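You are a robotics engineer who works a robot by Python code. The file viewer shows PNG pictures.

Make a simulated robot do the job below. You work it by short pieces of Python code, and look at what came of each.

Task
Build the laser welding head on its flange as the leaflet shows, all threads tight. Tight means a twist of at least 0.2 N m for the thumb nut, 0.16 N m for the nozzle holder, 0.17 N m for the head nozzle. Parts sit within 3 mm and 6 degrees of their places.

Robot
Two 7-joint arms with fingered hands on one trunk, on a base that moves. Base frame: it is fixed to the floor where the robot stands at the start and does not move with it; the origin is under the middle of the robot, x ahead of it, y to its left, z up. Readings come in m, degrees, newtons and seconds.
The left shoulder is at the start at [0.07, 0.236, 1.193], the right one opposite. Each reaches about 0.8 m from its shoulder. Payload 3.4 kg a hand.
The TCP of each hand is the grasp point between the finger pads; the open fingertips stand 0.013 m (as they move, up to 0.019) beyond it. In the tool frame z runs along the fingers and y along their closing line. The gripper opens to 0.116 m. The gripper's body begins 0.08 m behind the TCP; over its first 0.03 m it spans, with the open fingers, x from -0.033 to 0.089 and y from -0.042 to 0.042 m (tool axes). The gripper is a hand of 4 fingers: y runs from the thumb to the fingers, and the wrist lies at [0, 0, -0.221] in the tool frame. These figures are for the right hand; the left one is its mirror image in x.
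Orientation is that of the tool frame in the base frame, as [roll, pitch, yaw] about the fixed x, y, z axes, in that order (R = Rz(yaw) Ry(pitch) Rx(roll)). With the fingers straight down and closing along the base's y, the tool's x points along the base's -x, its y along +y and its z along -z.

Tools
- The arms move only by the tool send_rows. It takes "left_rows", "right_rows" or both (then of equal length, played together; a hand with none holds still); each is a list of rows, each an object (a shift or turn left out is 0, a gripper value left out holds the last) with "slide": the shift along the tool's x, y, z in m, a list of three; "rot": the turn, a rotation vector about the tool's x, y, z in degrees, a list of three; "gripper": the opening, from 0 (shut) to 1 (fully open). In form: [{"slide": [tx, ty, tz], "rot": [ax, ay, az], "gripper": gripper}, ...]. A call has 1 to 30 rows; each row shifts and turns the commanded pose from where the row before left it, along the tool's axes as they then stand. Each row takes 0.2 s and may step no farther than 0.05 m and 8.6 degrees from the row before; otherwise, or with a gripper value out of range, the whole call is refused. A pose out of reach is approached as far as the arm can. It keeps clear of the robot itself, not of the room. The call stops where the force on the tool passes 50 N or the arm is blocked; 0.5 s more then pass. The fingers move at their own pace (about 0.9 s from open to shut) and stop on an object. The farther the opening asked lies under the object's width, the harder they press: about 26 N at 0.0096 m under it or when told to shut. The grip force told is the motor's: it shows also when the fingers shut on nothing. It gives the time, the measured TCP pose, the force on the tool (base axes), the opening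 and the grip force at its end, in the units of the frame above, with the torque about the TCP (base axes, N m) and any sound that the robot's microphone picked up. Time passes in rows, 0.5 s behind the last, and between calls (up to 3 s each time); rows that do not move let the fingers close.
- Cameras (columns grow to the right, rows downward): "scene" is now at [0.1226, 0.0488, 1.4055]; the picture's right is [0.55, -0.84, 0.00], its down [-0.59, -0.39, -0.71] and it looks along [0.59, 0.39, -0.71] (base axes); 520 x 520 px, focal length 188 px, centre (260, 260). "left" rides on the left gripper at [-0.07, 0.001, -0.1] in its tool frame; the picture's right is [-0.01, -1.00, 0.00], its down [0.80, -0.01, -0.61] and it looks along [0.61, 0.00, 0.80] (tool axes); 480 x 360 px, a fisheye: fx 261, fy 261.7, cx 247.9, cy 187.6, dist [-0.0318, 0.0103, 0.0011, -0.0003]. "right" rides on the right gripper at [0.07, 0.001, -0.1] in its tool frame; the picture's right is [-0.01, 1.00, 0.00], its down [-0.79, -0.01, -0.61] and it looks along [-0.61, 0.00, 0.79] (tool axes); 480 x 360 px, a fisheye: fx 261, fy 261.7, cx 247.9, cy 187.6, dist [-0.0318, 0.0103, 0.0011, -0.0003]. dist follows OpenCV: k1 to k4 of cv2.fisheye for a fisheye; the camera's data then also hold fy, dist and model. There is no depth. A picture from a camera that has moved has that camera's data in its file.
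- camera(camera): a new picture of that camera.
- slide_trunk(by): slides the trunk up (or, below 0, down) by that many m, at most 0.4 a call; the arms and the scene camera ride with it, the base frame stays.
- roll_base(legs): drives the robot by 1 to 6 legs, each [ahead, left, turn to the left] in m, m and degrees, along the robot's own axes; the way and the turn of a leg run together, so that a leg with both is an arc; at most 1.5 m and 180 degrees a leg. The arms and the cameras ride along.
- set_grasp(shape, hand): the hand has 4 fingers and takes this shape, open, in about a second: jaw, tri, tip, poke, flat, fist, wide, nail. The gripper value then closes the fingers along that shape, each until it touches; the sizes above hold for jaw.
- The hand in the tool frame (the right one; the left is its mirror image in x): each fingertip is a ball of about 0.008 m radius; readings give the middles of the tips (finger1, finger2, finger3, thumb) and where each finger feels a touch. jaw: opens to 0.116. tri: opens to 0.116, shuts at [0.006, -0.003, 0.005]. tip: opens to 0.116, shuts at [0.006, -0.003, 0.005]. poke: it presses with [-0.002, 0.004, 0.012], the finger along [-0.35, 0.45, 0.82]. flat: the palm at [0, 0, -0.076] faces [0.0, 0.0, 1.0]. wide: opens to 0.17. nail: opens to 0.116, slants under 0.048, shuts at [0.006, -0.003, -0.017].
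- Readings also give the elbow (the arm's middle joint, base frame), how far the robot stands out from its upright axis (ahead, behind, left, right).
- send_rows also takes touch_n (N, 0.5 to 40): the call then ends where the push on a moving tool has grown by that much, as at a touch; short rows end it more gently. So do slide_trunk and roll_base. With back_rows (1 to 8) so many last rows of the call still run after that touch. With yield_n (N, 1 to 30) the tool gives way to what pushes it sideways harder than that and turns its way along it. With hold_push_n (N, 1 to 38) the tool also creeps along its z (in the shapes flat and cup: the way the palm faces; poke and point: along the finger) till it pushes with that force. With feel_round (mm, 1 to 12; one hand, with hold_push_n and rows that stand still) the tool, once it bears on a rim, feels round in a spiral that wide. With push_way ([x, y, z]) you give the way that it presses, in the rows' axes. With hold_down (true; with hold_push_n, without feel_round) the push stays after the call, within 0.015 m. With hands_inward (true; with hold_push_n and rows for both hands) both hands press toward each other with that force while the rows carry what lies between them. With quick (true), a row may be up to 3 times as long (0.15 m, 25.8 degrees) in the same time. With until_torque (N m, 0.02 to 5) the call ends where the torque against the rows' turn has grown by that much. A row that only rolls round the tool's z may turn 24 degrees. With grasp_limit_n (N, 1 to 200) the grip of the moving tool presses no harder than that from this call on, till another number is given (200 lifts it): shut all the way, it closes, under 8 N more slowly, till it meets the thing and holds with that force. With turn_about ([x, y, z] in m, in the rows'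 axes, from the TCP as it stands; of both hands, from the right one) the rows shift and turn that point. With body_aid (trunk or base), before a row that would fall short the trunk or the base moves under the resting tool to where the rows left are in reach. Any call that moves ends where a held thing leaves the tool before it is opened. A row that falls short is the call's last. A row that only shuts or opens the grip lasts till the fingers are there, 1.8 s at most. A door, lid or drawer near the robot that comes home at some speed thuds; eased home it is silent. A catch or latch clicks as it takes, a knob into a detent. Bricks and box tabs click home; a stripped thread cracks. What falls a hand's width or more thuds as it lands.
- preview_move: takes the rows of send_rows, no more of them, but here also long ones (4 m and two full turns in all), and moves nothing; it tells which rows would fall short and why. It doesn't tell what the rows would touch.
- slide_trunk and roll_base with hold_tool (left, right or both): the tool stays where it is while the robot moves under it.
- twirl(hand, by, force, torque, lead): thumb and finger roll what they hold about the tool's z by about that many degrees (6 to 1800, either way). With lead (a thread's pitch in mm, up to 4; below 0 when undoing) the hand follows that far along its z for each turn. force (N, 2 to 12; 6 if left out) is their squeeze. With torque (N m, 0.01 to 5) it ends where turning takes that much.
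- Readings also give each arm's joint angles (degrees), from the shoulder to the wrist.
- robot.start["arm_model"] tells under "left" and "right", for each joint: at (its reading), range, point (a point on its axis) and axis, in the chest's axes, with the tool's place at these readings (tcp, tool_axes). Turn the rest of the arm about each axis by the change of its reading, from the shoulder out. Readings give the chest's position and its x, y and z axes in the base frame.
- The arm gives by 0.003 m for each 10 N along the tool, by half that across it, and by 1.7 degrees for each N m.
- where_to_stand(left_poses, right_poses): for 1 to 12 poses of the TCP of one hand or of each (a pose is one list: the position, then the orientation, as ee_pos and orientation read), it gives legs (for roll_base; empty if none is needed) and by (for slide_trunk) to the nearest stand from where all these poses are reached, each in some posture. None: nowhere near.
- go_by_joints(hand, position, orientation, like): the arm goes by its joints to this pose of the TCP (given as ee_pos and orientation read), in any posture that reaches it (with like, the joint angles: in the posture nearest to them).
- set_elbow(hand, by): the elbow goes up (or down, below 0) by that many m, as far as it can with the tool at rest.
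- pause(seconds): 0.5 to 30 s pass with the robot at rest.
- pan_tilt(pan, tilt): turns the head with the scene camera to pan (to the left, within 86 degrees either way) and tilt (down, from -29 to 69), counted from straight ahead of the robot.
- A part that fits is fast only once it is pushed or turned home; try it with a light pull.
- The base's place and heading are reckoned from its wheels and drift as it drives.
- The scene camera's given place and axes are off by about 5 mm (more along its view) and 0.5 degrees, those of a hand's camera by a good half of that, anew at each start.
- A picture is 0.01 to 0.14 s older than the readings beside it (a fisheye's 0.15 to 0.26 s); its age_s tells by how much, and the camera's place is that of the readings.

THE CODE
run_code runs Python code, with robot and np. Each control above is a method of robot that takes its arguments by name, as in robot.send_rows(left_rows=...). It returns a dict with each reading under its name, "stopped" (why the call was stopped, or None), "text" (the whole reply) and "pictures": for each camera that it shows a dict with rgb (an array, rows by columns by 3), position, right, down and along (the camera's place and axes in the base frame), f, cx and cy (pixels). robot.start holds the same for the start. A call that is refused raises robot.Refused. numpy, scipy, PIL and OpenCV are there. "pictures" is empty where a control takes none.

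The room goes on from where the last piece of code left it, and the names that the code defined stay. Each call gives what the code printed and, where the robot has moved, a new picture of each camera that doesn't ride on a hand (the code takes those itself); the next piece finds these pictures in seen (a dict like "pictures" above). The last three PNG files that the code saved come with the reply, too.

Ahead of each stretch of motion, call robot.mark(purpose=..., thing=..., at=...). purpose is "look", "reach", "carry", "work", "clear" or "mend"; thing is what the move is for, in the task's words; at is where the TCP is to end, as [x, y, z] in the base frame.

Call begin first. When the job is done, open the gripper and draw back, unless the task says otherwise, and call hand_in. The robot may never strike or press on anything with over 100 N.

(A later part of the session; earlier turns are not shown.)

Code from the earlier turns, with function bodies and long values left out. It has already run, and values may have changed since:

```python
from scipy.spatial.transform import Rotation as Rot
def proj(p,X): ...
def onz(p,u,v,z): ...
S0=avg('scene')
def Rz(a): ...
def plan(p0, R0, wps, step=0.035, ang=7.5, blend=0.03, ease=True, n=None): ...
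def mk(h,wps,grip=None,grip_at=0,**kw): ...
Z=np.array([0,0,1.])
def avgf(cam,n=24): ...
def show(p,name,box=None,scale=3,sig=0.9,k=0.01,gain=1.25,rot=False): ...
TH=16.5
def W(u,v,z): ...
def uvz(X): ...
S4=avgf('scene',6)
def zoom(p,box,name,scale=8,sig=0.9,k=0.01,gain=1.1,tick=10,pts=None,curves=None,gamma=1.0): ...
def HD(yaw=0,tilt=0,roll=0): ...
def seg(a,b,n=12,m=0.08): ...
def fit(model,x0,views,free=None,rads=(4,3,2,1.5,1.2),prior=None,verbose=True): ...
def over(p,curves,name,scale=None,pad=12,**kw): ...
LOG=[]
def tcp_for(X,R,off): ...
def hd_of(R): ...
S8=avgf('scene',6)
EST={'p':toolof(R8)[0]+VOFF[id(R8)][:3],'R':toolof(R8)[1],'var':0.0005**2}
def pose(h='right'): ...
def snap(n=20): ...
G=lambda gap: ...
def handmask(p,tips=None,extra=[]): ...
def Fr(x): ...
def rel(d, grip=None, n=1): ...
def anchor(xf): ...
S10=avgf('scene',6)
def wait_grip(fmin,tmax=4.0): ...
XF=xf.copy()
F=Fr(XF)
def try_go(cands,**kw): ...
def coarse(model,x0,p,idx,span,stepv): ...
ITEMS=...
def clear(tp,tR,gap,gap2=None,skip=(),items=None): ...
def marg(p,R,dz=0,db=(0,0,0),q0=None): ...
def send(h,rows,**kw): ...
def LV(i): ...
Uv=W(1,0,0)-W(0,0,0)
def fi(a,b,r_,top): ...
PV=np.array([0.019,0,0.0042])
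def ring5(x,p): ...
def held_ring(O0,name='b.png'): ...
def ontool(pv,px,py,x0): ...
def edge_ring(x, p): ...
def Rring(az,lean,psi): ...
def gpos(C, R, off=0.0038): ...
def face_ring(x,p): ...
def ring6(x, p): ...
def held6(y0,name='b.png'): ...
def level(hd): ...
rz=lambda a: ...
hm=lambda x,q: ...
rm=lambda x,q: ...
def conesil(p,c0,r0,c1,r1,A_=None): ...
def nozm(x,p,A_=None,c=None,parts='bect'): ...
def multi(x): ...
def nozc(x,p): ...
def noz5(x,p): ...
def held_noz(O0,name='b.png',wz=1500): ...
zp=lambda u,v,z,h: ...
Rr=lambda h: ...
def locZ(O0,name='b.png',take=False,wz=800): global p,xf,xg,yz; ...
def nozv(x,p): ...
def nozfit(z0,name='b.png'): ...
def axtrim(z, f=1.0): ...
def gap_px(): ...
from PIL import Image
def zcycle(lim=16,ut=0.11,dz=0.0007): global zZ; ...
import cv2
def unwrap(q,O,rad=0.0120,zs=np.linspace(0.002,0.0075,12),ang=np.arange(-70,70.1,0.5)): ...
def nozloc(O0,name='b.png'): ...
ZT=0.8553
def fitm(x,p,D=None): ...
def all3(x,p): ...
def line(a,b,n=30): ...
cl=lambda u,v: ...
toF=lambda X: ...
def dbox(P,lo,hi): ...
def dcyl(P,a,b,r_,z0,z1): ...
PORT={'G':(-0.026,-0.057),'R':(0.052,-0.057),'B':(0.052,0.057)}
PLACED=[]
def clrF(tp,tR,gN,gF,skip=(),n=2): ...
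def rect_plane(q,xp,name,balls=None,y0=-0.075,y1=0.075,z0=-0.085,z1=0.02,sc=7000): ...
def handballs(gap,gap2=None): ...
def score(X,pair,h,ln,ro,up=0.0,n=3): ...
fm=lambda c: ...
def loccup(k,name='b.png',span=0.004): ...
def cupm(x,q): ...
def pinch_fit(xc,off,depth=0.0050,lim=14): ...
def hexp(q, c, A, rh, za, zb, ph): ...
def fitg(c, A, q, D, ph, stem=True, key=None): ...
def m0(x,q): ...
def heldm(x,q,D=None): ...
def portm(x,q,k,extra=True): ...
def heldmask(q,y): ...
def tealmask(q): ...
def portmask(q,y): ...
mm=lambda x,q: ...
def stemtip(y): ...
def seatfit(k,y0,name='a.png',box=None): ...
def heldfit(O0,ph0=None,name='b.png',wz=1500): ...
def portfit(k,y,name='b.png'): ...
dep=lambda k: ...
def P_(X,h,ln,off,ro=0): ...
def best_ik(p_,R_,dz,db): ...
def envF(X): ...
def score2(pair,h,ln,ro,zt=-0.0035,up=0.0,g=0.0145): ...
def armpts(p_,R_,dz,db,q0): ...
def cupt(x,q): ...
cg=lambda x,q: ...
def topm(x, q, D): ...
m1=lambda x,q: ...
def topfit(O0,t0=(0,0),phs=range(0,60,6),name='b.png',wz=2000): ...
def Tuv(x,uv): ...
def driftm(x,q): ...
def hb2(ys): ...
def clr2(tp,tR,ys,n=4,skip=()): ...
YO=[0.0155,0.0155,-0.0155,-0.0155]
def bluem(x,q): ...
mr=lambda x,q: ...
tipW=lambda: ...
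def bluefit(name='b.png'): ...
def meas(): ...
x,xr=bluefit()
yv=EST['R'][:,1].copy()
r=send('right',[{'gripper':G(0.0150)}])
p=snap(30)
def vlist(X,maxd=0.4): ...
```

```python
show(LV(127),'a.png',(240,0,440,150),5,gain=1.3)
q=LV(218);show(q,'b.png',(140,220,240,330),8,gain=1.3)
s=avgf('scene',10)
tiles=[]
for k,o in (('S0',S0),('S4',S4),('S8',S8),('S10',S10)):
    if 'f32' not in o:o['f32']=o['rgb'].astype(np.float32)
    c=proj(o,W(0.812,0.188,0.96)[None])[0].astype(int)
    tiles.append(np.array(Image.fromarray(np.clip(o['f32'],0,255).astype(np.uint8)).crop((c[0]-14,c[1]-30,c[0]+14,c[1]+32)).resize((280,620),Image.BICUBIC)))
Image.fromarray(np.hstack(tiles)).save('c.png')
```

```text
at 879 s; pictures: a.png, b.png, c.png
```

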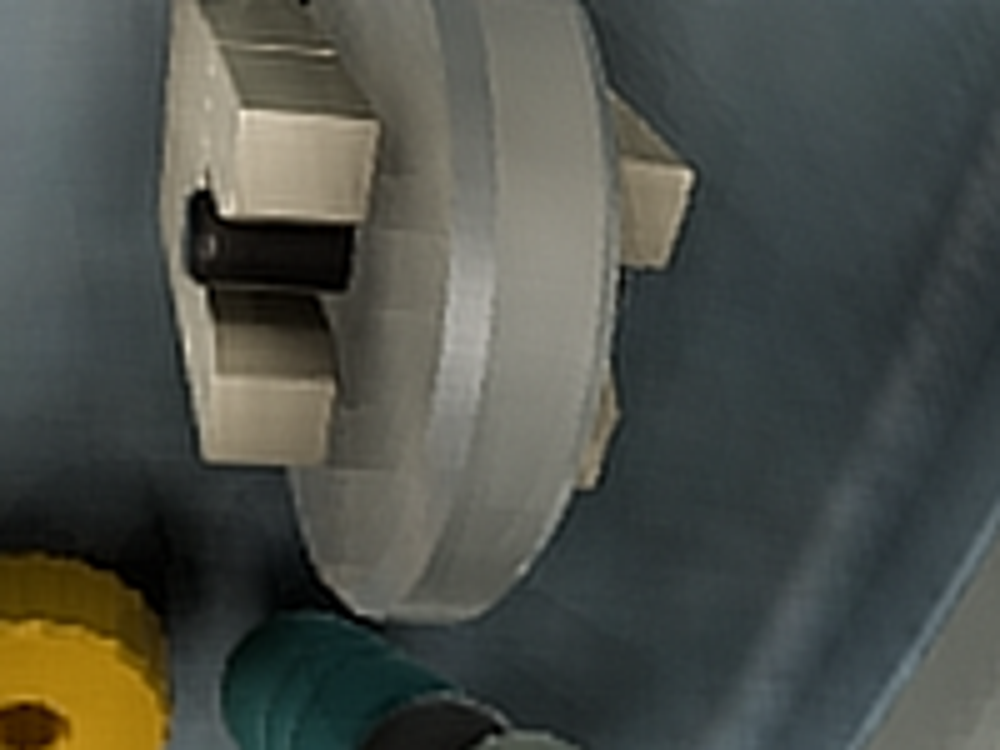

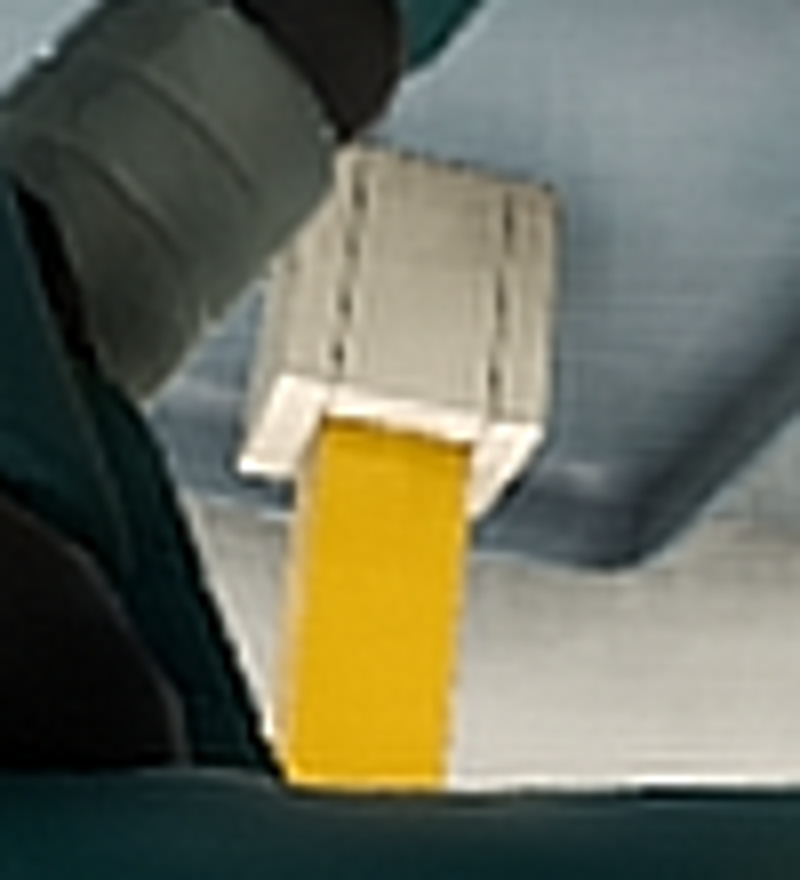

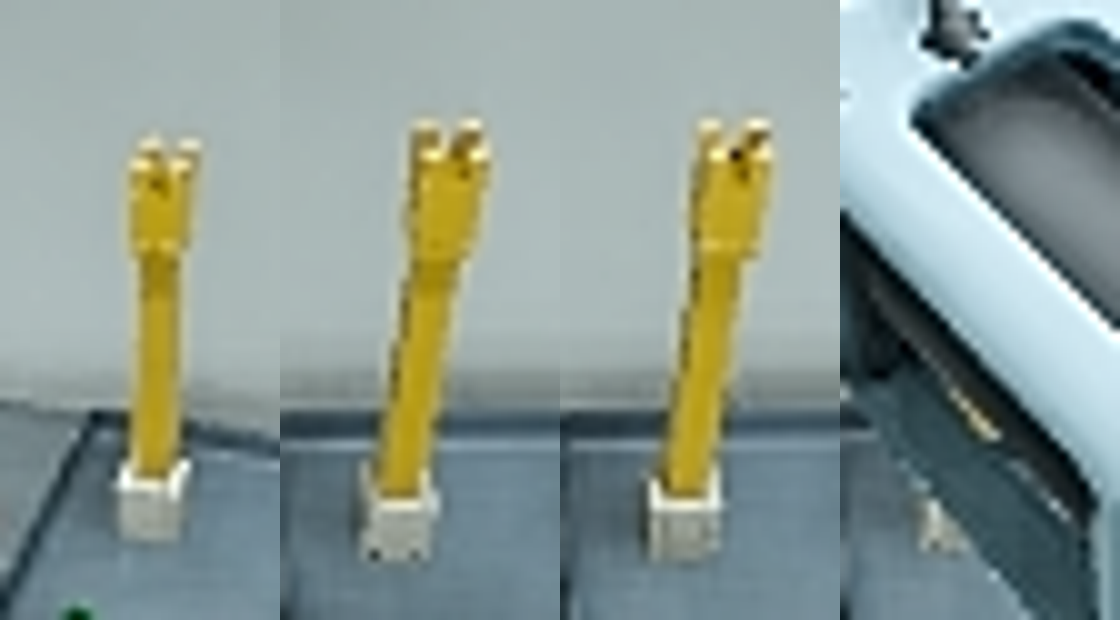

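```python
def boxedges(q,Fx,a0,a1,b0,b1,z0,z1,n=8,top=True,bottom=True,vert=True):
    # visible edges of a box given in the frame Fx
    cam=np.array(q['position']);cs=[(a0,b0),(a1,b0),(a1,b1),(a0,b1)];o=[];zt=(z0+z1)/2
    ctr=Fx((a0+a1)/2,(b0+b1)/2,zt);vis=[]
    for i in range(4):
        m=Fx((cs[i][0]+cs[(i+1)%4][0])/2,(cs[i][1]+cs[(i+1)%4][1])/2,zt);vis.append(np.dot(m-ctr,cam-m)>0)
    for i in range(4):
        A,B=cs[i],cs[(i+1)%4]
        if top is True or (top=='near' and vis[i]):o.append(seg(Fx(*A,z1),Fx(*B,z1),n))
        if bottom and vis[i]:o.append(seg(Fx(*A,z0),Fx(*B,z0),n))
        if vert and (vis[i] or vis[i-1]):o.append(seg(Fx(*A,z0),Fx(*A,z1),n*(2 if z1-z0>0.05 else 1)))
    return o
def standm(x,q):
    Fx=Fr(np.array([x[0],x[1],ZT,x[2]]));so,h,sb=x[3:6]
    return boxedges(q,Fx,-so,so,-so,so,0,h,top='near')+boxedges(q,Fx,-sb,sb,-sb,sb,h+0.006,h+0.035,top=False,bottom=False)
q=LV(218);q['mask']=handmask(q)
x0=coarse(standm,[0.812,0.188,0,0.012,0.026,0.0075],q,[0,1,2],[0.008,0.008,6],[0.0008,0.0008,1.5])
xs=fit(standm,x0,[q],rads=(3,2,1.5,1.2));print(xs.round(4));over(q,standm(xs,q),'a.png',pad=10)
def armm(x,q,D):
    Fx=Fr(np.array([x[0],x[1],ZT,x[2]]));L,hh,wa,wb=D
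    return boxedges(q,Fx,-0.0075,0.0075,-0.0075,0.0075,0.028,L-hh,top=False,bottom=False)+boxedges(q,Fx,-wa,wa,-wb,wb,L-hh,L)+boxedges(q,Fx,-xs[3],xs[3],-xs[3],xs[3],0,xs[4],top='near')
for o,nm in ((S0,'b.png'),(S8,'c.png')):
    o.pop('mask',None);m_=lambda x,q:standm(np.r_[x[:2],xs[2:]],q);xx=coarse(m_,xs[:2],o,[0,1],[0.02,0.02],[0.001,0.001]);print(xx)
    over(o,armm([*xx,xs[2]],o,[0.185,0.042,0.014,0.0105]),nm,pad=8)
```

```text
med|res| 0.12 n 36 / 80
[ 0.8132  0.1843 -0.8269  0.0114  0.0281  0.0093]
[0.82316134 0.18531309]
[0.81016134 0.18931309]
at 879 s; pictures: a.png, b.png, c.png
```

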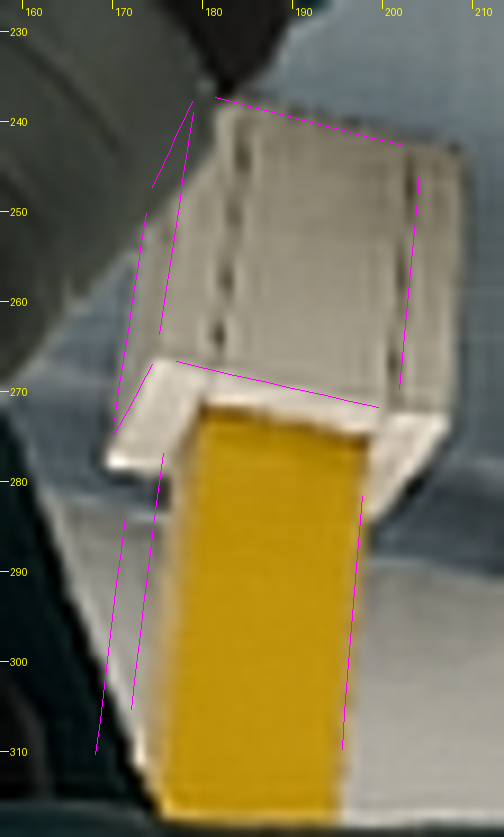

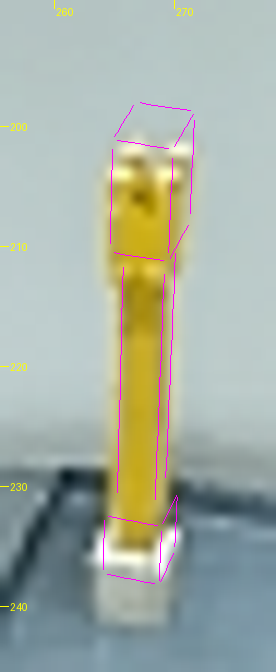

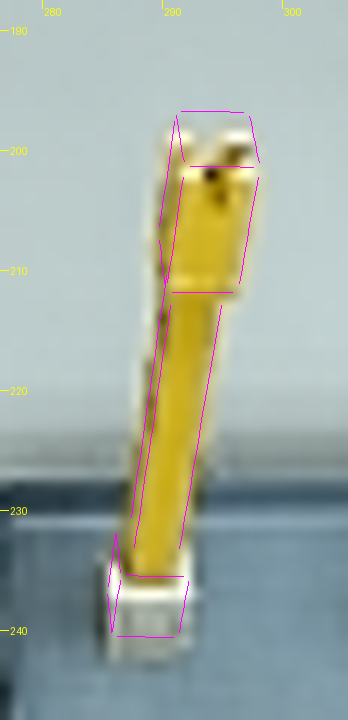

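```python
q=LV(218)
a=uvz(onz(q,181.5,237.5,ZT));b=uvz(onz(q,209.5,243.0,ZT));print(a,b,np.linalg.norm(a-b))
so=np.linalg.norm(a-b)/2
x0=np.array([(a[0]+b[0])/2+so,(a[1]+b[1])/2,-0.5,so,0.028,0.0075])
xs=fit(standm,x0,[q],rads=(1.5,1.2));print(xs.round(4));over(q,standm(xs,q),'a.png',pad=10)
o=S8
# shift of the scene picture taken from the stand, then heights on the front face
Fx=Fr(np.array([xs[0],xs[1],ZT,xs[2]]));print(proj(o,np.array([Fx(-xs[3],0,0),Fx(-xs[3],0,xs[4])])))
for z in (0.135,0.14,0.145,0.15,0.175,0.18,0.185):print(z,proj(o,np.array([Fx(-0.014,0,z),Fx(0.014,0,z)])).round(1).tolist())
```

```text
[0.80181389 0.17502444 0.8553    ] [0.79955691 0.19990992 0.8553    ] 0.02498762094131594
  med|res| 0.17 n 54 / 80
[ 0.8142  0.1878 -0.2941  0.0126  0.0282  0.0068]
[[288.9291154  240.09261943]
 [289.74986452 235.00850903]]
0.135 [[293.4, 213.1], [292.6, 208.5]]
0.14 [[293.6, 211.9], [292.8, 207.3]]
0.145 [[293.8, 210.7], [292.9, 206.1]]
0.15 [[293.9, 209.5], [293.1, 204.9]]
0.175 [[294.9, 203.3], [294.1, 198.7]]
0.18 [[295.2, 202.0], [294.3, 197.5]]
0.185 [[295.4, 200.7], [294.5, 196.2]]
at 879 s; pictures: a.png
```

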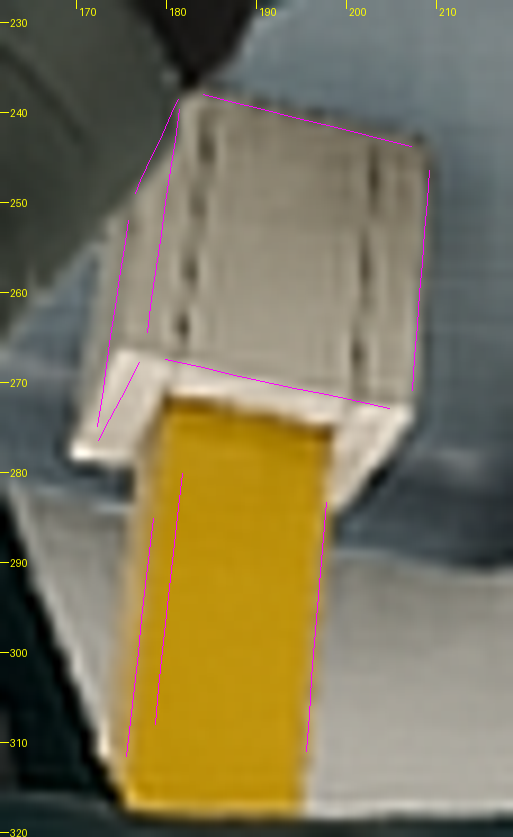

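```python
XA=np.array([0.8145,0.1872]);ZA=0.988
ITEMS['arm']=[(*XA,0.0175,1.043)]
EST['p']=EST['p']-Z*0.0025
p0,R0=pose();hv=-R0[:,0].copy();hv[2]=0;hv/=np.linalg.norm(hv)
RA=HD(-0.4,6);tA=tcp_for(W(*XA,ZA),RA,PV)
out1=[(p0+hv*0.002+Z*0.006,R0),(p0+hv*0.016+Z*0.03,R0)]
w=[(p0+hv*0.004+Z*0.012,R0),(W(0.768,0.60,0.955),R0),(W(0.772,0.50,0.975),R0),(W(0.735,0.30,0.995),RA),(tA-Uv*0.085+Z*0.004,RA)]
ps=plan(p0,R0,w,step=0.03,blend=0.016)
for a,b in ps:print(np.round(uvz(a),3),np.round(hd_of(b)[:2]),clr2(a,b,YO,2),fm(clear(a,b,0.046))[0] if uvz(a)[1]<0.45 else '')
rows=mk('right',w,step=0.03,blend=0.016);print(len(rows),robot.preview_move(right_rows=rows)['text'][:200])
rows2=mk('right',w+[(tA,RA),(tA+Z*0.045,RA)],step=0.045,blend=0.016);print(len(rows2),robot.preview_move(right_rows=rows2)['text'][:300])
print(clear(tA,RA,0.046),marg(tA,RA))
```

```text
[0.747 0.622 0.899] [-22. -12.] [('fitB', -0.5), ('wallL', 3.7)] 
[0.756 0.613 0.923] [-22. -12.] [('wallL', 12.9), ('stack', 15.9)] 
[0.765 0.602 0.948] [-22. -12.] [('wallL', 23.1), ('stack', 24.8)] 
[0.769 0.58  0.959] [-22. -12.] [('wallB', 22.9), ('noz', 24.5)] 
[0.77  0.553 0.964] [-22. -12.] [('wallB', 21.8), ('noz', 22.1)] 
[0.771 0.525 0.97 ] [-22. -12.] [('wallB', 20.7), ('noz', 34.1)] 
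[0.771 0.497 0.975] [-22. -12.] [('wallB', 21.4), ('stack', 51.9)] 
[0.766 0.47  0.978] [-19.  -9.] [('wallB', 34.2), ('stack', 58.1)] 
[0.761 0.442 0.981] [-16.  -7.] [('wallB', 47.8), ('stack', 68.5)] ('wallB', 43.8)
[0.756 0.414 0.984] [-13.  -4.] [('wallB', 61.7), ('stack', 82.9)] ('wallB', 57.7)
[0.751 0.386 0.986] [-10.  -2.] [('wallB', 75.7), ('stack', 102.7)] ('wallB', 71.7)
[0.746 0.359 0.989] [-7.  1.] [('wallB', 89.9), ('table', 122.3)] ('wallB', 85.9)
[0.741 0.331 0.992] [-4.  3.] [('wallB', 104.2), ('table', 124.4)] ('arm', 77.4)
[0.736 0.303 0.995] [-1.  6.] [('wallB', 116.6), ('table', 126.4)] ('arm', 59.0)
[0.738 0.275 0.996] [-0.  6.] [('wallB', 115.4), ('table', 127.4)] ('arm', 40.8)
[0.741 0.246 0.996] [-0.  6.] [('wallB', 112.1), ('table', 128.2)] ('arm', 29.7)
[0.744 0.218 0.997] [-0.  6.] [('wallB', 108.9), ('table', 129.0)] ('arm', 25.1)
[0.747 0.197 0.998] [-0.  6.] [('wallB', 106.5), ('table', 129.6)] ('arm', 27.2)
[0.748 0.187 0.998] [-0.  6.] [('wallB', 105.3), ('table', 129.9)] ('arm', 30.3)
19 every row is in reach
right fingertips at the last pose, as now bent (base frame): [[0.639, 0.405, 0.994], [0.676, 0.414, 0.998], [0.684, 0.385, 0.998], [0.649, 0.375, 0.993]]
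16 every row is in reach
right fingertips at the last pose, as now bent (base frame): [[0.721, 0.429, 1.035], [0.757, 0.438, 1.039], [0.766, 0.409, 1.039], [0.73, 0.399, 1.034]]
[('arm', np.float64(5.2)), ('wallB', np.float64(16.3))] (16, array([-39.,  33.,  80.,  86.,  44., -99., -74.]))
at 879 s; pictures: scene
```

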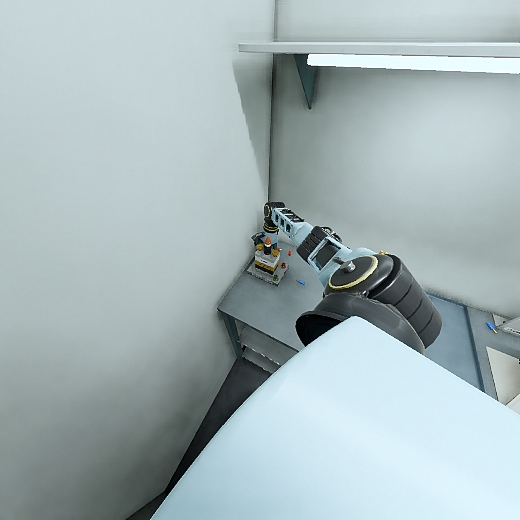

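```python
robot.mark(purpose='clear',thing='blue fitting',at=W(0.768,0.60,0.955).tolist())
r=send('right',rel(Z*0.003+hv*0.0015)+rel(Z*0.006+hv*0.003)+rel(Z*0.010+hv*0.006),touch_n=5)
if not r['stopped']:
    pB_=snap();show(pB_,'c.png',(120,30,360,210),4,gain=1.6)
    robot.mark(purpose='reach',thing='yellow arm',at=tA.tolist())
    w=[(W(0.768,0.60,0.955),R0),(W(0.772,0.50,0.975),R0),(W(0.735,0.28,0.992),RA),(tA-Uv*0.082+Z*0.002,RA)]
    rows=mk('right',w,step=0.035,blend=0.02,grip=G(0.046),grip_at=7)
    r=send('right',rows+[{},{}])
    p=snap();show(p,'a.png',None,2)
```

```text
t=880.4 stop=None F=[-0.7, -0.3, 0.0] T=[0.03, -0.01, 0.01] gap=0.0146 gf=0.1 J=[35.0, 47.2, -12.9, 40.9, 57.8, -84.2, -17.8] elb=[0.59 0.38 1.19]
   n 3 tcp [0.753  0.6204 0.9052] inn [-1.4  0.1  1.3] hd [-21.98 -11.78   1.03] tips [[19.2, 14.9, 4.1], [-19.0, 15.4, 3.8], [-19.7, -16.8, 5.2], [18.1, -15.1, 4.3]]
t=884.8 stop=None F=[-0.4, -0.2, -0.3] T=[-0.03, -0.02, 0.0] gap=0.0463 gf=0.2 J=[-53.3, 19.1, 77.7, 108.5, 54.8, -96.1, -62.7] elb=[0.45 0.07 1.18]
   n 18 tcp [0.7511 0.1869 0.9972] inn [ 0.3 -0.3  1.8] hd [-0.63  5.87  0.29] tips [[18.6, 30.6, 4.3], [-19.0, 31.9, 3.3], [-18.7, -30.4, 4.9], [17.9, -30.7, 4.6]]
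   left_mean force : [-0.02, -0.06, 0.01]
   right_mean force : [0.02, -0.27, 0.07]
at 885 s; pictures: scene, c.png, a.png
```

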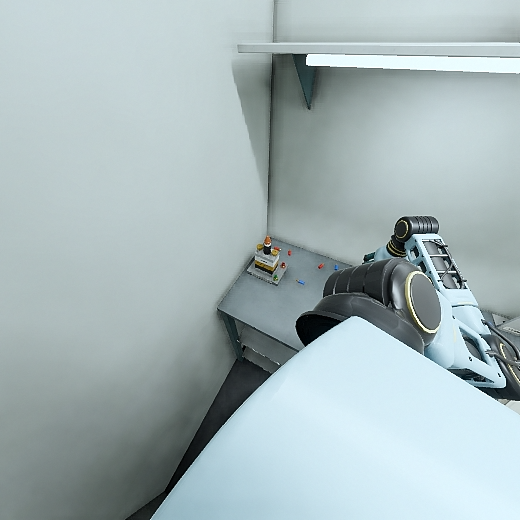

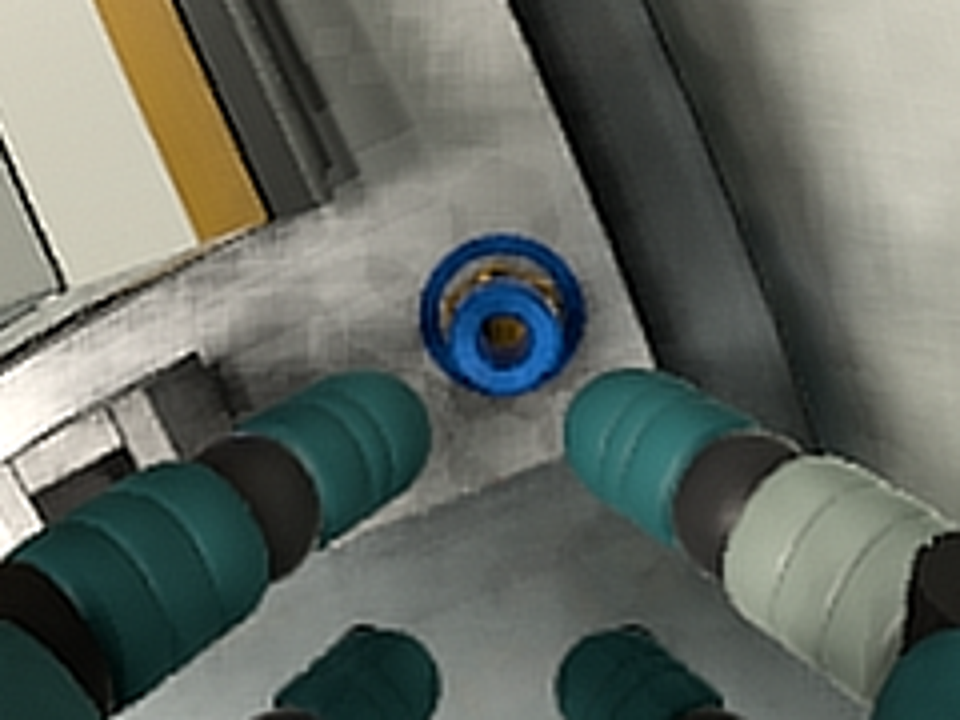

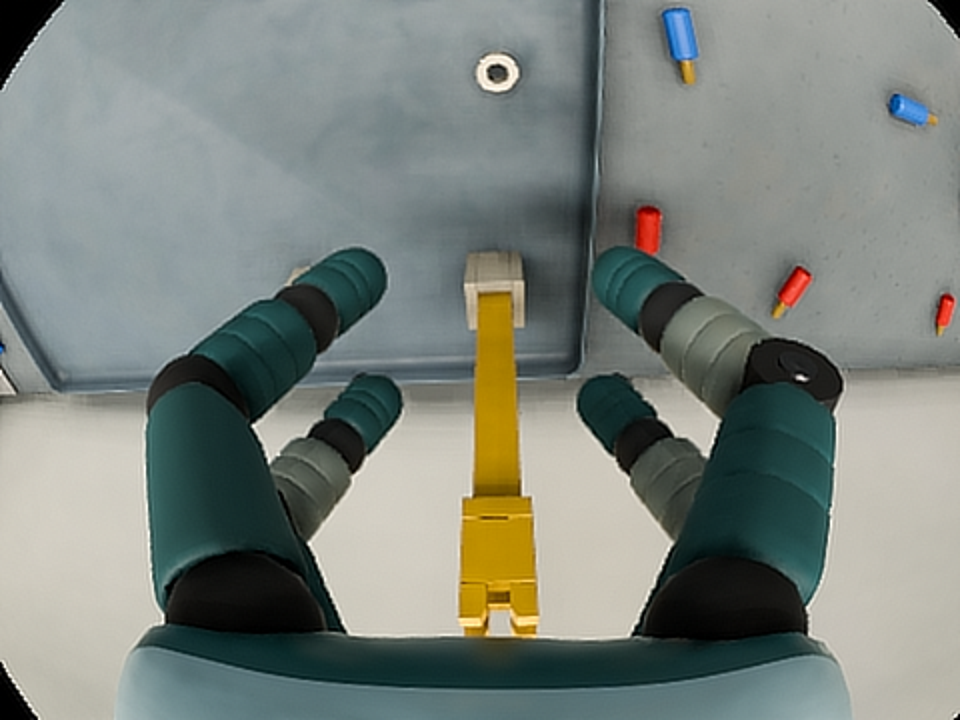

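```python
pA1=p
zoom(p,(215,115,280,185),'a.png',12);zoom(p,(215,235,285,322),'b.png',11)
```

```text
at 885 s; pictures: a.png, b.png
```

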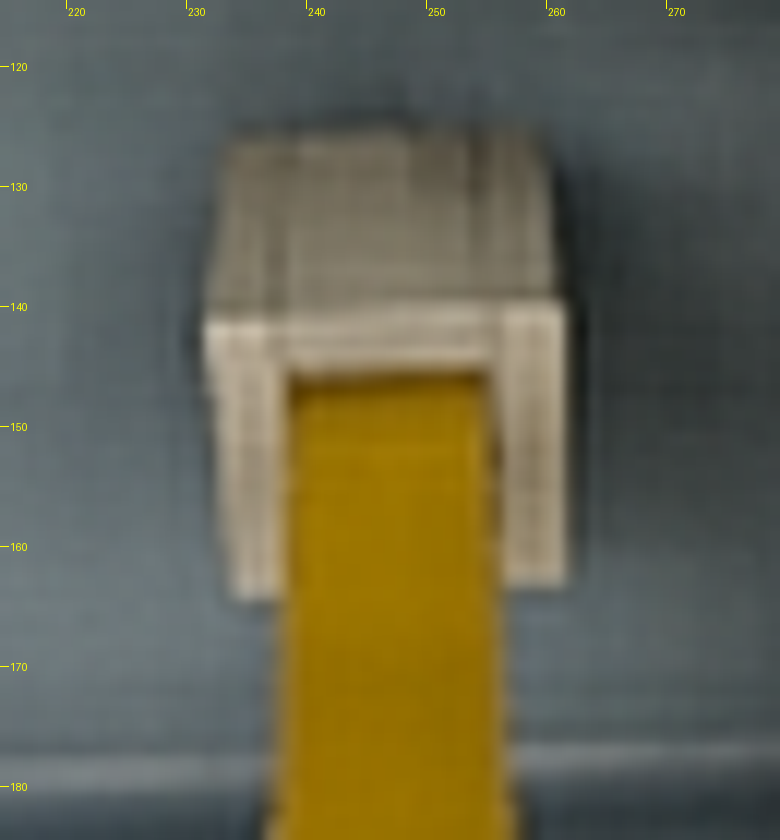

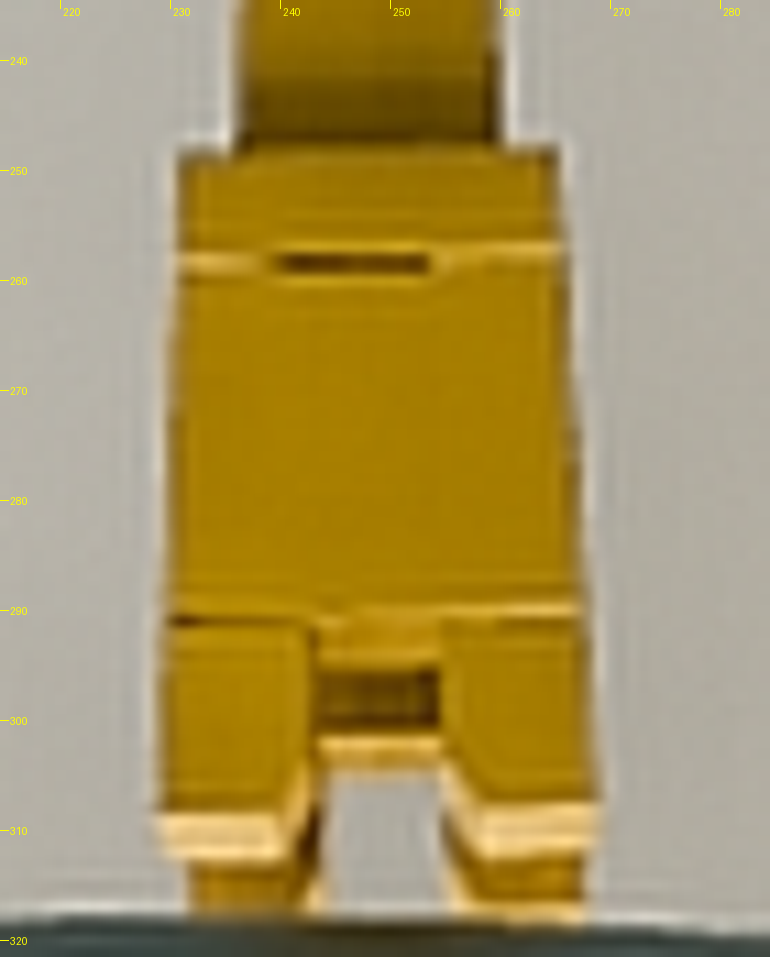

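```python
def AF(x):
    # frame of the arm: origin at the bar's foot, x[0:3] in the bench frame, yaw x[3], leans toward +u x[4] and toward +v x[5]
    A=Rz(TH+x[3])@Rot.from_euler('yx',[x[4],-x[5]],degrees=True).as_matrix();o=W(*x[:3]);return lambda a,b,c:o+A@np.array([a,b,c])
def stand2(x,q):
    Fx=Fr(np.array([x[0],x[1],ZT,x[2]]));so,h=x[3:5]
    return [seg(Fx(-so,-so,0),Fx(-so,so,0),10),seg(Fx(-so,-so,h),Fx(-so,so,h),10)]+[seg(Fx(-so,s*so,0),Fx(-so,s*so,h),8) for s in (-1,1)]+[seg(Fx(-so,s*so,h),Fx(so,s*so,h),10) for s in (-1,1)]+[seg(Fx(so,s*so,h),Fx(so,s*0.009,h),4,0.25) for s in (-1,1)]
p.pop('mask',None)
x0=coarse(stand2,[*XA,0,0.0138,0.028],p,[0,1,2],[0.005,0.005,4],[0.0005,0.0005,1]);xs=fit(stand2,x0,[p],rads=(2,1.5,1.2));print(xs.round(4))
def arm2(x,q):
    Fx=AF(x[:6]);sb,zh,wa,wb,L=x[6:11]
    o=[seg(Fx(-sb,s*sb,0.031),Fx(-sb,s*sb,zh-0.008),30,0.02) for s in (-1,1)]
    o+=[seg(Fx(-wa,s*wb,zh),Fx(-wa,s*wb,L),16) for s in (-1,1)]+[seg(Fx(-wa,-wb,zh),Fx(-wa,wb,zh),14)]
    o+=[seg(Fx(-wa,s*wb,L),Fx(-wa,s*0.005,L),5,0.15) for s in (-1,1)]
    return o
x0=np.array([xs[0],xs[1],ZT,xs[2],0,0,0.0075,0.147,0.014,0.0105,0.187])
x0=coarse(arm2,x0,p,[1,5,7,10],[0.001,2,0.005,0.005],[0.0005,0.2,0.001,0.001])
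xa=fit(arm2,x0,[p],free=[1,5,6,7,9,10],rads=(2,1.5,1.2));print(xa.round(4))
over(p,stand2(xs,p),'a.png',pad=8);over(p,arm2(xa,p),'b.png',pad=8)
```

```text
med|res| 0.13 n 62 / 64
[0.8177 0.1883 2.2433 0.014  0.0281]
  med|res| 0.16 n 114 / 116
[0.8177 0.1882 0.8553 2.2433 0.     0.1421 0.0078 0.1464 0.014  0.0107
 0.186 ]
at 885 s; pictures: a.png, b.png
```

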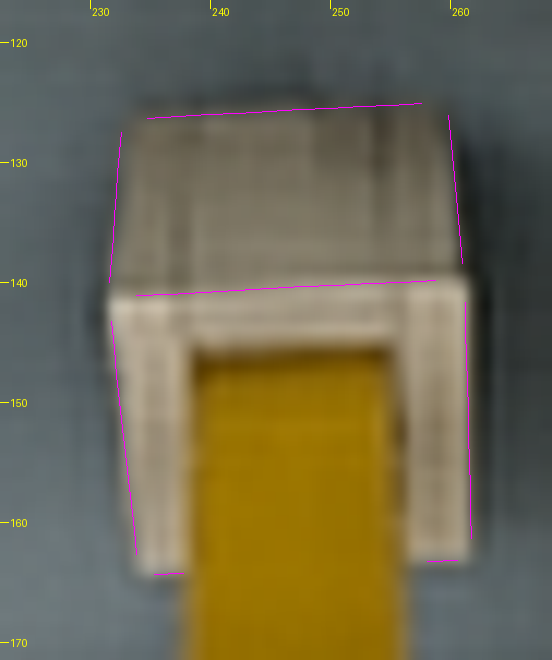

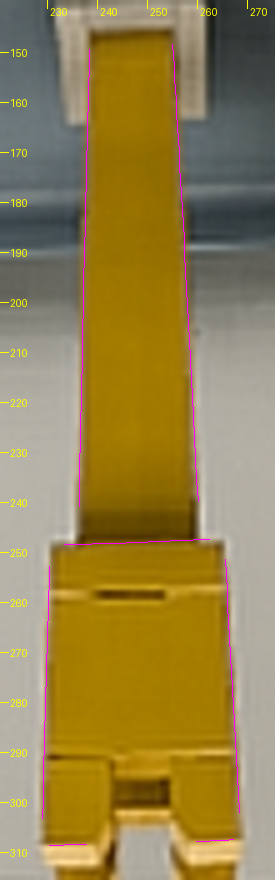

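```python
XA=xa[:2].copy();ITEMS['arm']=[(*XA,0.0175,1.042)]
RA=HD(2.2,6.5);tA=tcp_for(W(*XA,0.988),RA,PV);print(clear(tA,RA,0.046))
robot.mark(purpose='reach',thing='yellow arm',at=tA.tolist())
r=try_go([[(tA,RA)]],step=0.022)
p=snap();pA2=p;show(p,'a.png',None,2)
```

```text
[('arm', np.float64(5.2)), ('wallB', np.float64(14.3))]
path 0 6
t=886.5 stop=None F=[0.0, -0.1, -0.4] T=[0.02, -0.01, -0.02] gap=0.0463 gf=0.0 J=[-50.2, 35.1, 76.2, 86.1, 55.0, -91.6, -70.5] elb=[0.52 0.1  1.19]
   n 8 tcp [0.836  0.1891 0.9944] inn [-0.3  0.5  0.3] hd [ 2.16  6.53 -0.03] tips [[18.6, 30.6, 4.3], [-19.0, 31.9, 3.3], [-18.7, -30.4, 4.9], [17.9, -30.7, 4.6]]
   left_mean force : [0.06, 0.09, -0.17]
   right_mean force : [0.42, -0.32, 0.14]
at 887 s; pictures: scene, a.png
```

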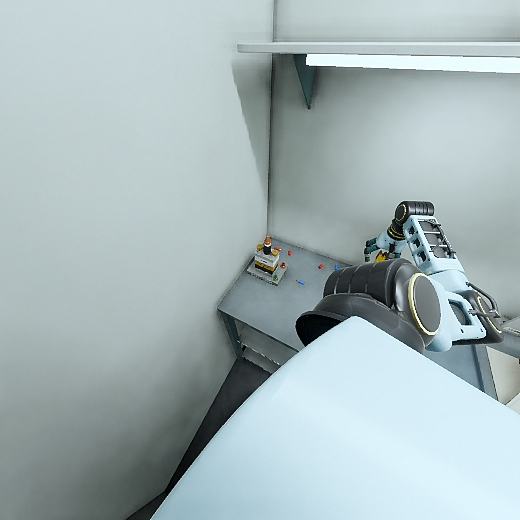

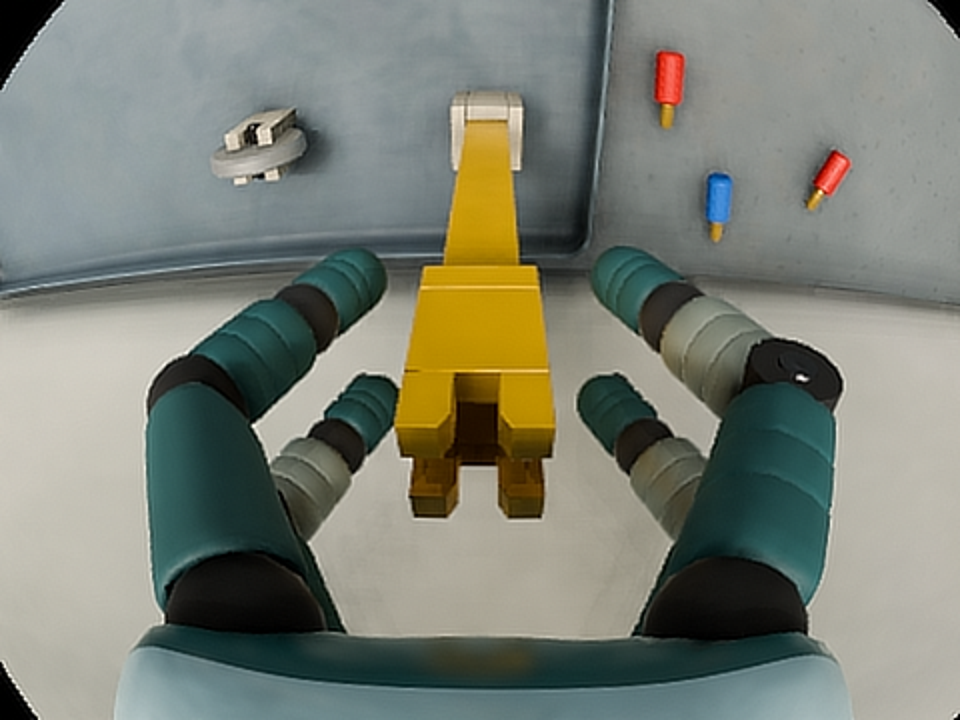

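```python
def arm3(x,q,rear=True,z0=0.031):
    Fx=AF(x[:6]);sb,zh,wa,wb,L,tc,ws=x[6:13]
    o=[seg(Fx(-sb,s*sb,z0),Fx(-sb,s*sb,zh-0.012),30,0.02) for s in (-1,1)]
    o+=[seg(Fx(-wa,s*wb,zh),Fx(-wa,s*wb,L),16) for s in (-1,1)]+[seg(Fx(-wa,-wb,zh),Fx(-wa,wb,zh),14)]
    o+=[seg(Fx(-wa,s*wb,L),Fx(-wa,s*0.0055,L),5,0.15) for s in (-1,1)]
    if rear:
        for a in (-wa+tc,wa-tc,wa):o+=[seg(Fx(a,s*wb,L),Fx(a,s*0.0055,L),5,0.15) for s in (-1,1)]
        for s in (-1,1):o+=[seg(Fx(wa-tc,s*wb,L),Fx(wa,s*wb,L),5,0.15),seg(Fx(-wa,s*wb,L),Fx(-wa+tc,s*wb,L),5,0.15)]
    return o
p.pop('mask',None)
xs2=coarse(lambda x,q:stand2(np.r_[x,xs[3:]],q),xs[:3],p,[0,1,2],[0.004,0.004,2],[0.0004,0.0004,1]);xs2=fit(lambda x,q:stand2(np.r_[x,xs[3:]],q),xs2,[p],rads=(2,1.5,1.2));print('stand',xs2.round(4))
x0=np.array([xs2[0],xs2[1],ZT,xs2[2],0,0,0.0077,0.1464,0.014,0.0107,0.186,0.006,0.003])
x0=coarse(arm3,x0,p,[4,5,7,10],[1.2,1.2,0.004,0.004],[0.15,0.15,0.0005,0.0005])
xb=fit(arm3,x0,[p],free=[3,4,5,6,7,8,9,10,11],rads=(3,2,1.5,1.2),prior=lambda x:np.array([(x[6]-0.0077)*3000,(x[9]-0.0106)*3000]));print(xb.round(4))
over(p,arm3(xb,p)+stand2(np.r_[xs2,xs[3:]],p),'a.png',pad=8)
zoom(p,(190,175,290,270),'b.png',10,curves=[proj(p,c) for c in arm3(xb,p)])
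```

```text
med|res| 0.17 n 62 / 64
stand [0.8185 0.187  1.0395]
  med|res| 0.08 n 143 / 166
[ 0.8185  0.187   0.8553  1.2798 -0.4945  0.1358  0.0079  0.151   0.0141
  0.0102  0.1893  0.0062  0.003 ]
at 887 s; pictures: a.png, b.png
```

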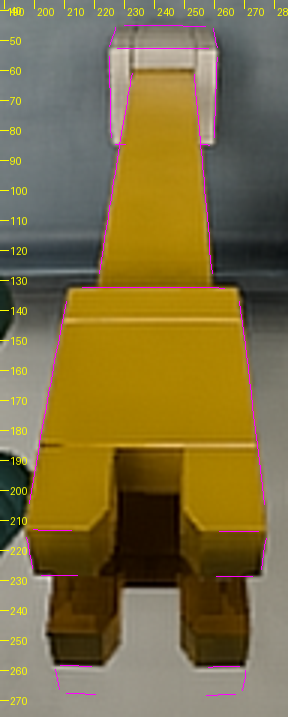

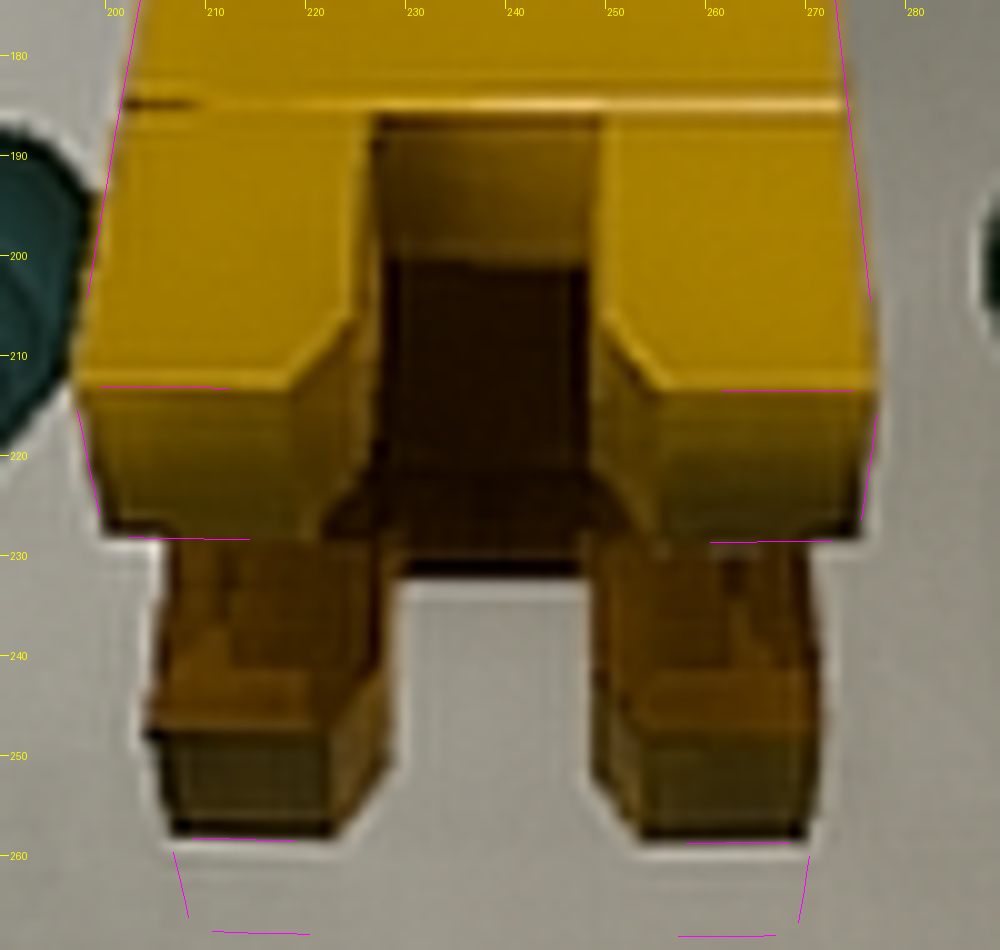

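```python
dv=np.r_[xs[:2]-xs2[:2],0]
def both(x,q):
    if q is pA1:
        y=x.copy();y[:2]+=x[13:15];return arm3(y,q,rear=False)+stand2(np.r_[y[:2],y[3],xs[3:]],q)
    return arm3(x,q)+stand2(np.r_[x[:2],x[3],xs[3:]],q)
x0=np.r_[xb,dv[:2]];x0[8]=0.011;x0[4]=-1.6;x0[7]=0.151;x0[10]=0.1893
x0[:13]=coarse(arm3,x0[:13],p,[4,7,10],[1.6,0.005,0.005],[0.1,0.0005,0.0005])
x0[:13]=fit(arm3,x0[:13],[p],free=[4,5,7,8,9,10,11],rads=(2,1.5,1.2),prior=lambda x:np.array([(x[9]-0.0105)*3000]));print(x0.round(4))
pA1.pop('mask',None)
xj=fit(both,x0,[pA1,p],free=[0,1,3,4,5,6,7,8,9,10,11,13,14],rads=(4,3,2,1.5,1.2));print(xj.round(4))
over(p,both(xj,p),'a.png',pad=8);over(pA1,both(xj,pA1),'b.png',pad=8)
```

```text
med|res| 0.11 n 162 / 166
[ 8.1850e-01  1.8700e-01  8.5530e-01  1.2798e+00 -5.4790e-01  1.0620e-01
  7.9000e-03  1.4700e-01  1.1500e-02  1.0700e-02  1.8720e-01  6.6000e-03
  3.0000e-03 -8.0000e-04  1.3000e-03]
  med|res| 0.17 n 397 / 410
[ 8.1850e-01  1.8710e-01  8.5530e-01  1.2704e+00  9.2100e-02  5.7600e-02
  8.0000e-03  1.4500e-01  1.2100e-02  1.1000e-02  1.8580e-01  6.9000e-03
  3.0000e-03 -8.0000e-04  1.2000e-03]
at 887 s; pictures: a.png, b.png
```

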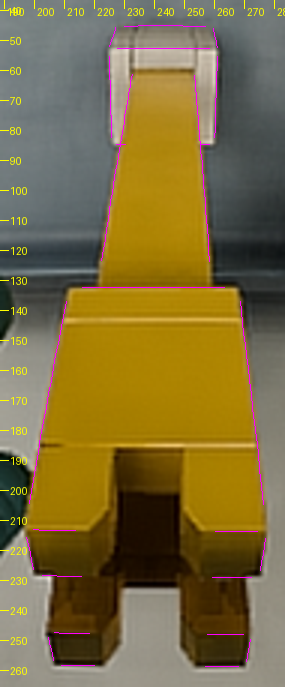

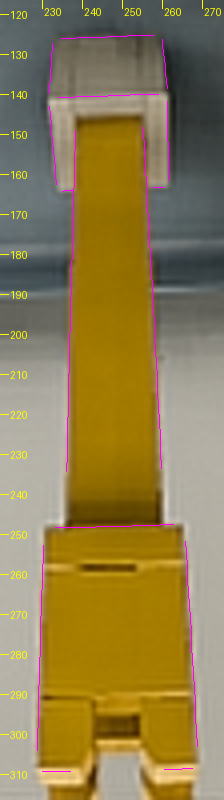

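```python
AD=xj[6:13].copy();XA=xj[:2].copy()
RA=HD(1.3,6.5);tA=tcp_for(W(*XA,0.9853),RA,np.array([0.0188,0.0002,0.0042]));print(uvz(tA-EST['p'])*1e3)
rows=mk('right',[(tA,RA)],step=0.004)+[{},{'gripper':0.0},{},{}]
r=send('right',rows,grasp_limit_n=20);wait_grip(16,2)
p=snap();show(p,'a.png',(150,20,340,280),3.6)
def armfit(x0,z0=0.031,free=[0,1,2,3,4,5],name='b.png',extra=None):
    p.pop('mask',None);m=np.zeros((360,480),bool);m|=cv2.dilate(tealmask(p).astype(np.uint8),np.ones((5,5),np.uint8)).astype(bool)&handmask(p);p['mask']=m
    mm=lambda x,q:arm3(np.r_[x,AD],q,z0=z0)+(extra(x,q) if extra else [])
    x=coarse(mm,x0,p,[0,1,4,5],[0.003,0.003,1.2,1.2],[0.0005,0.0005,0.15,0.15]);x=fit(mm,x,[p],free=free,rads=(2,1.5,1.2))
    over(p,mm(x,p),name,pad=8);return x
xh=armfit(np.r_[XA,ZT,1.3,0,0]);print(xh.round(4))
```

```text
[ 0.70974296 -1.83630855 -2.83106233]
t=889.7 stop=None F=[0.5, -0.6, 0.0] T=[0.03, -0.04, 0.03] gap=0.0085 gf=20.1 J=[-50.0, 34.9, 76.0, 85.6, 54.8, -91.2, -70.4] elb=[0.52 0.1  1.19]
   n 5 tcp [0.8368 0.1874 0.9914] inn [ 0.3  0.2 -0.7] hd [ 1.59  6.64 -0.01] tips [[19.8, 14.4, 3.8], [-19.2, 6.0, 4.2], [-18.9, -3.9, 4.4], [18.0, -12.3, 3.0]]
   left_mean force : [0.05, 0.0, 0.05]
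   right_mean force : [0.13, -0.08, 0.07]
   right_touch : [[0.0193, 0.0088, 0.0045], None, None, [0.0184, -0.0074, 0.0033]]
  grip 20.1 gap 0.0085 t 0.0 tips [[19.8, 14.4, 3.8], [-19.2, 6.0, 4.2], [-18.9, -3.9, 4.4], [18.0, -12.3, 3.0]] touch [[0.0193, 0.0088, 0.0045], None, None, [0.0184, -0.0074, 0.0033]] F [0.5, -0.6, 0.0]
  med|res| 0.19 n 159 / 166
[0.8178 0.1867 0.856  1.1806 0.0335 0.6201]
at 890 s; pictures: scene, a.png, b.png
```

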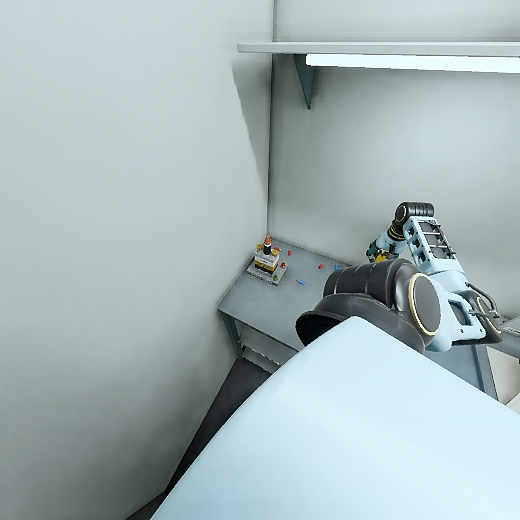

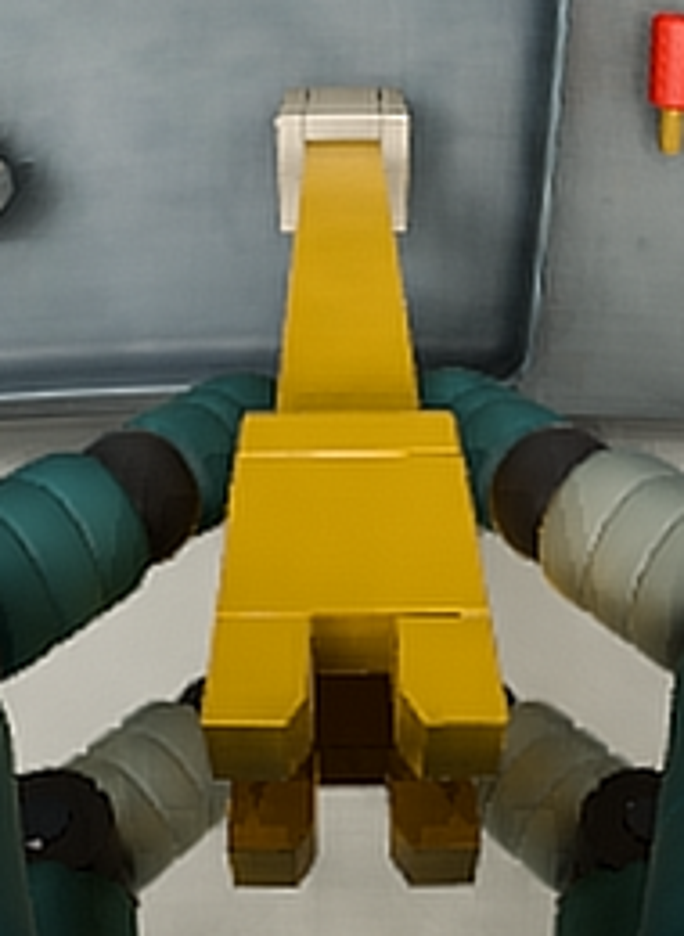

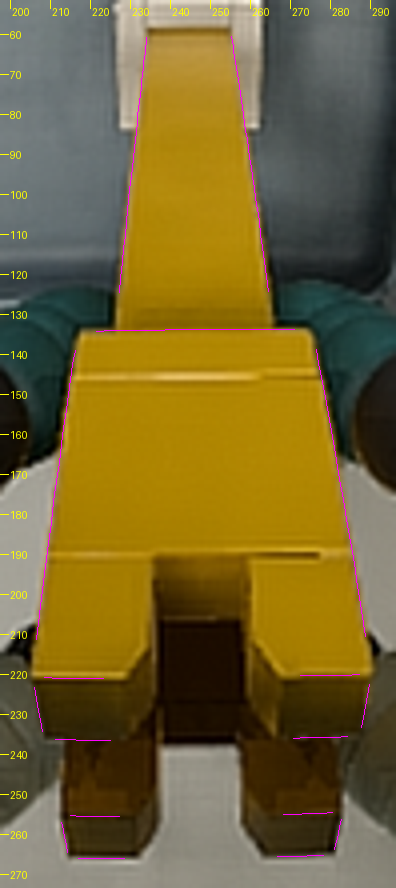

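```python
robot.mark(purpose='carry',thing='yellow arm',at=tcp_for(F(0.052,0,0.112),HD(-0.5,6.5),PV).tolist())
r=send('right',[{'slide':(EST['R'].T@(Z*dz)).tolist()} for dz in (0.003,0.005,0.007,0.008,0.009,0.012,0.012,0.006)]+[{},{}])
p=snap(30);show(p,'a.png',(150,20,340,280),3.6);zoom(p,(220,30,270,80),'c.png',16)
```

```text
t=891.8 stop=None F=[0.3, 1.0, -1.1] T=[0.01, -0.02, -0.02] gap=0.0085 gf=20.0 J=[-53.1, 37.5, 84.0, 89.1, 57.5, -99.5, -69.3] elb=[0.52 0.1  1.21]
   n 10 tcp [0.8369 0.1875 1.0531] inn [ 0.4  0.6 -1.3] hd [ 1.61  6.66 -0.04] tips [[19.8, 14.4, 3.8], [-19.2, 6.0, 4.2], [-18.9, -3.9, 4.4], [18.0, -12.3, 3.0]]
   left_mean force : [-0.27, -0.02, 0.39]
   right_mean force : [-0.03, -0.27, -1.41]
   right_touch : [[0.0192, 0.009, 0.0037], None, None, [0.0175, -0.0076, 0.0021]]
at 892 s; pictures: scene, a.png, c.png
```

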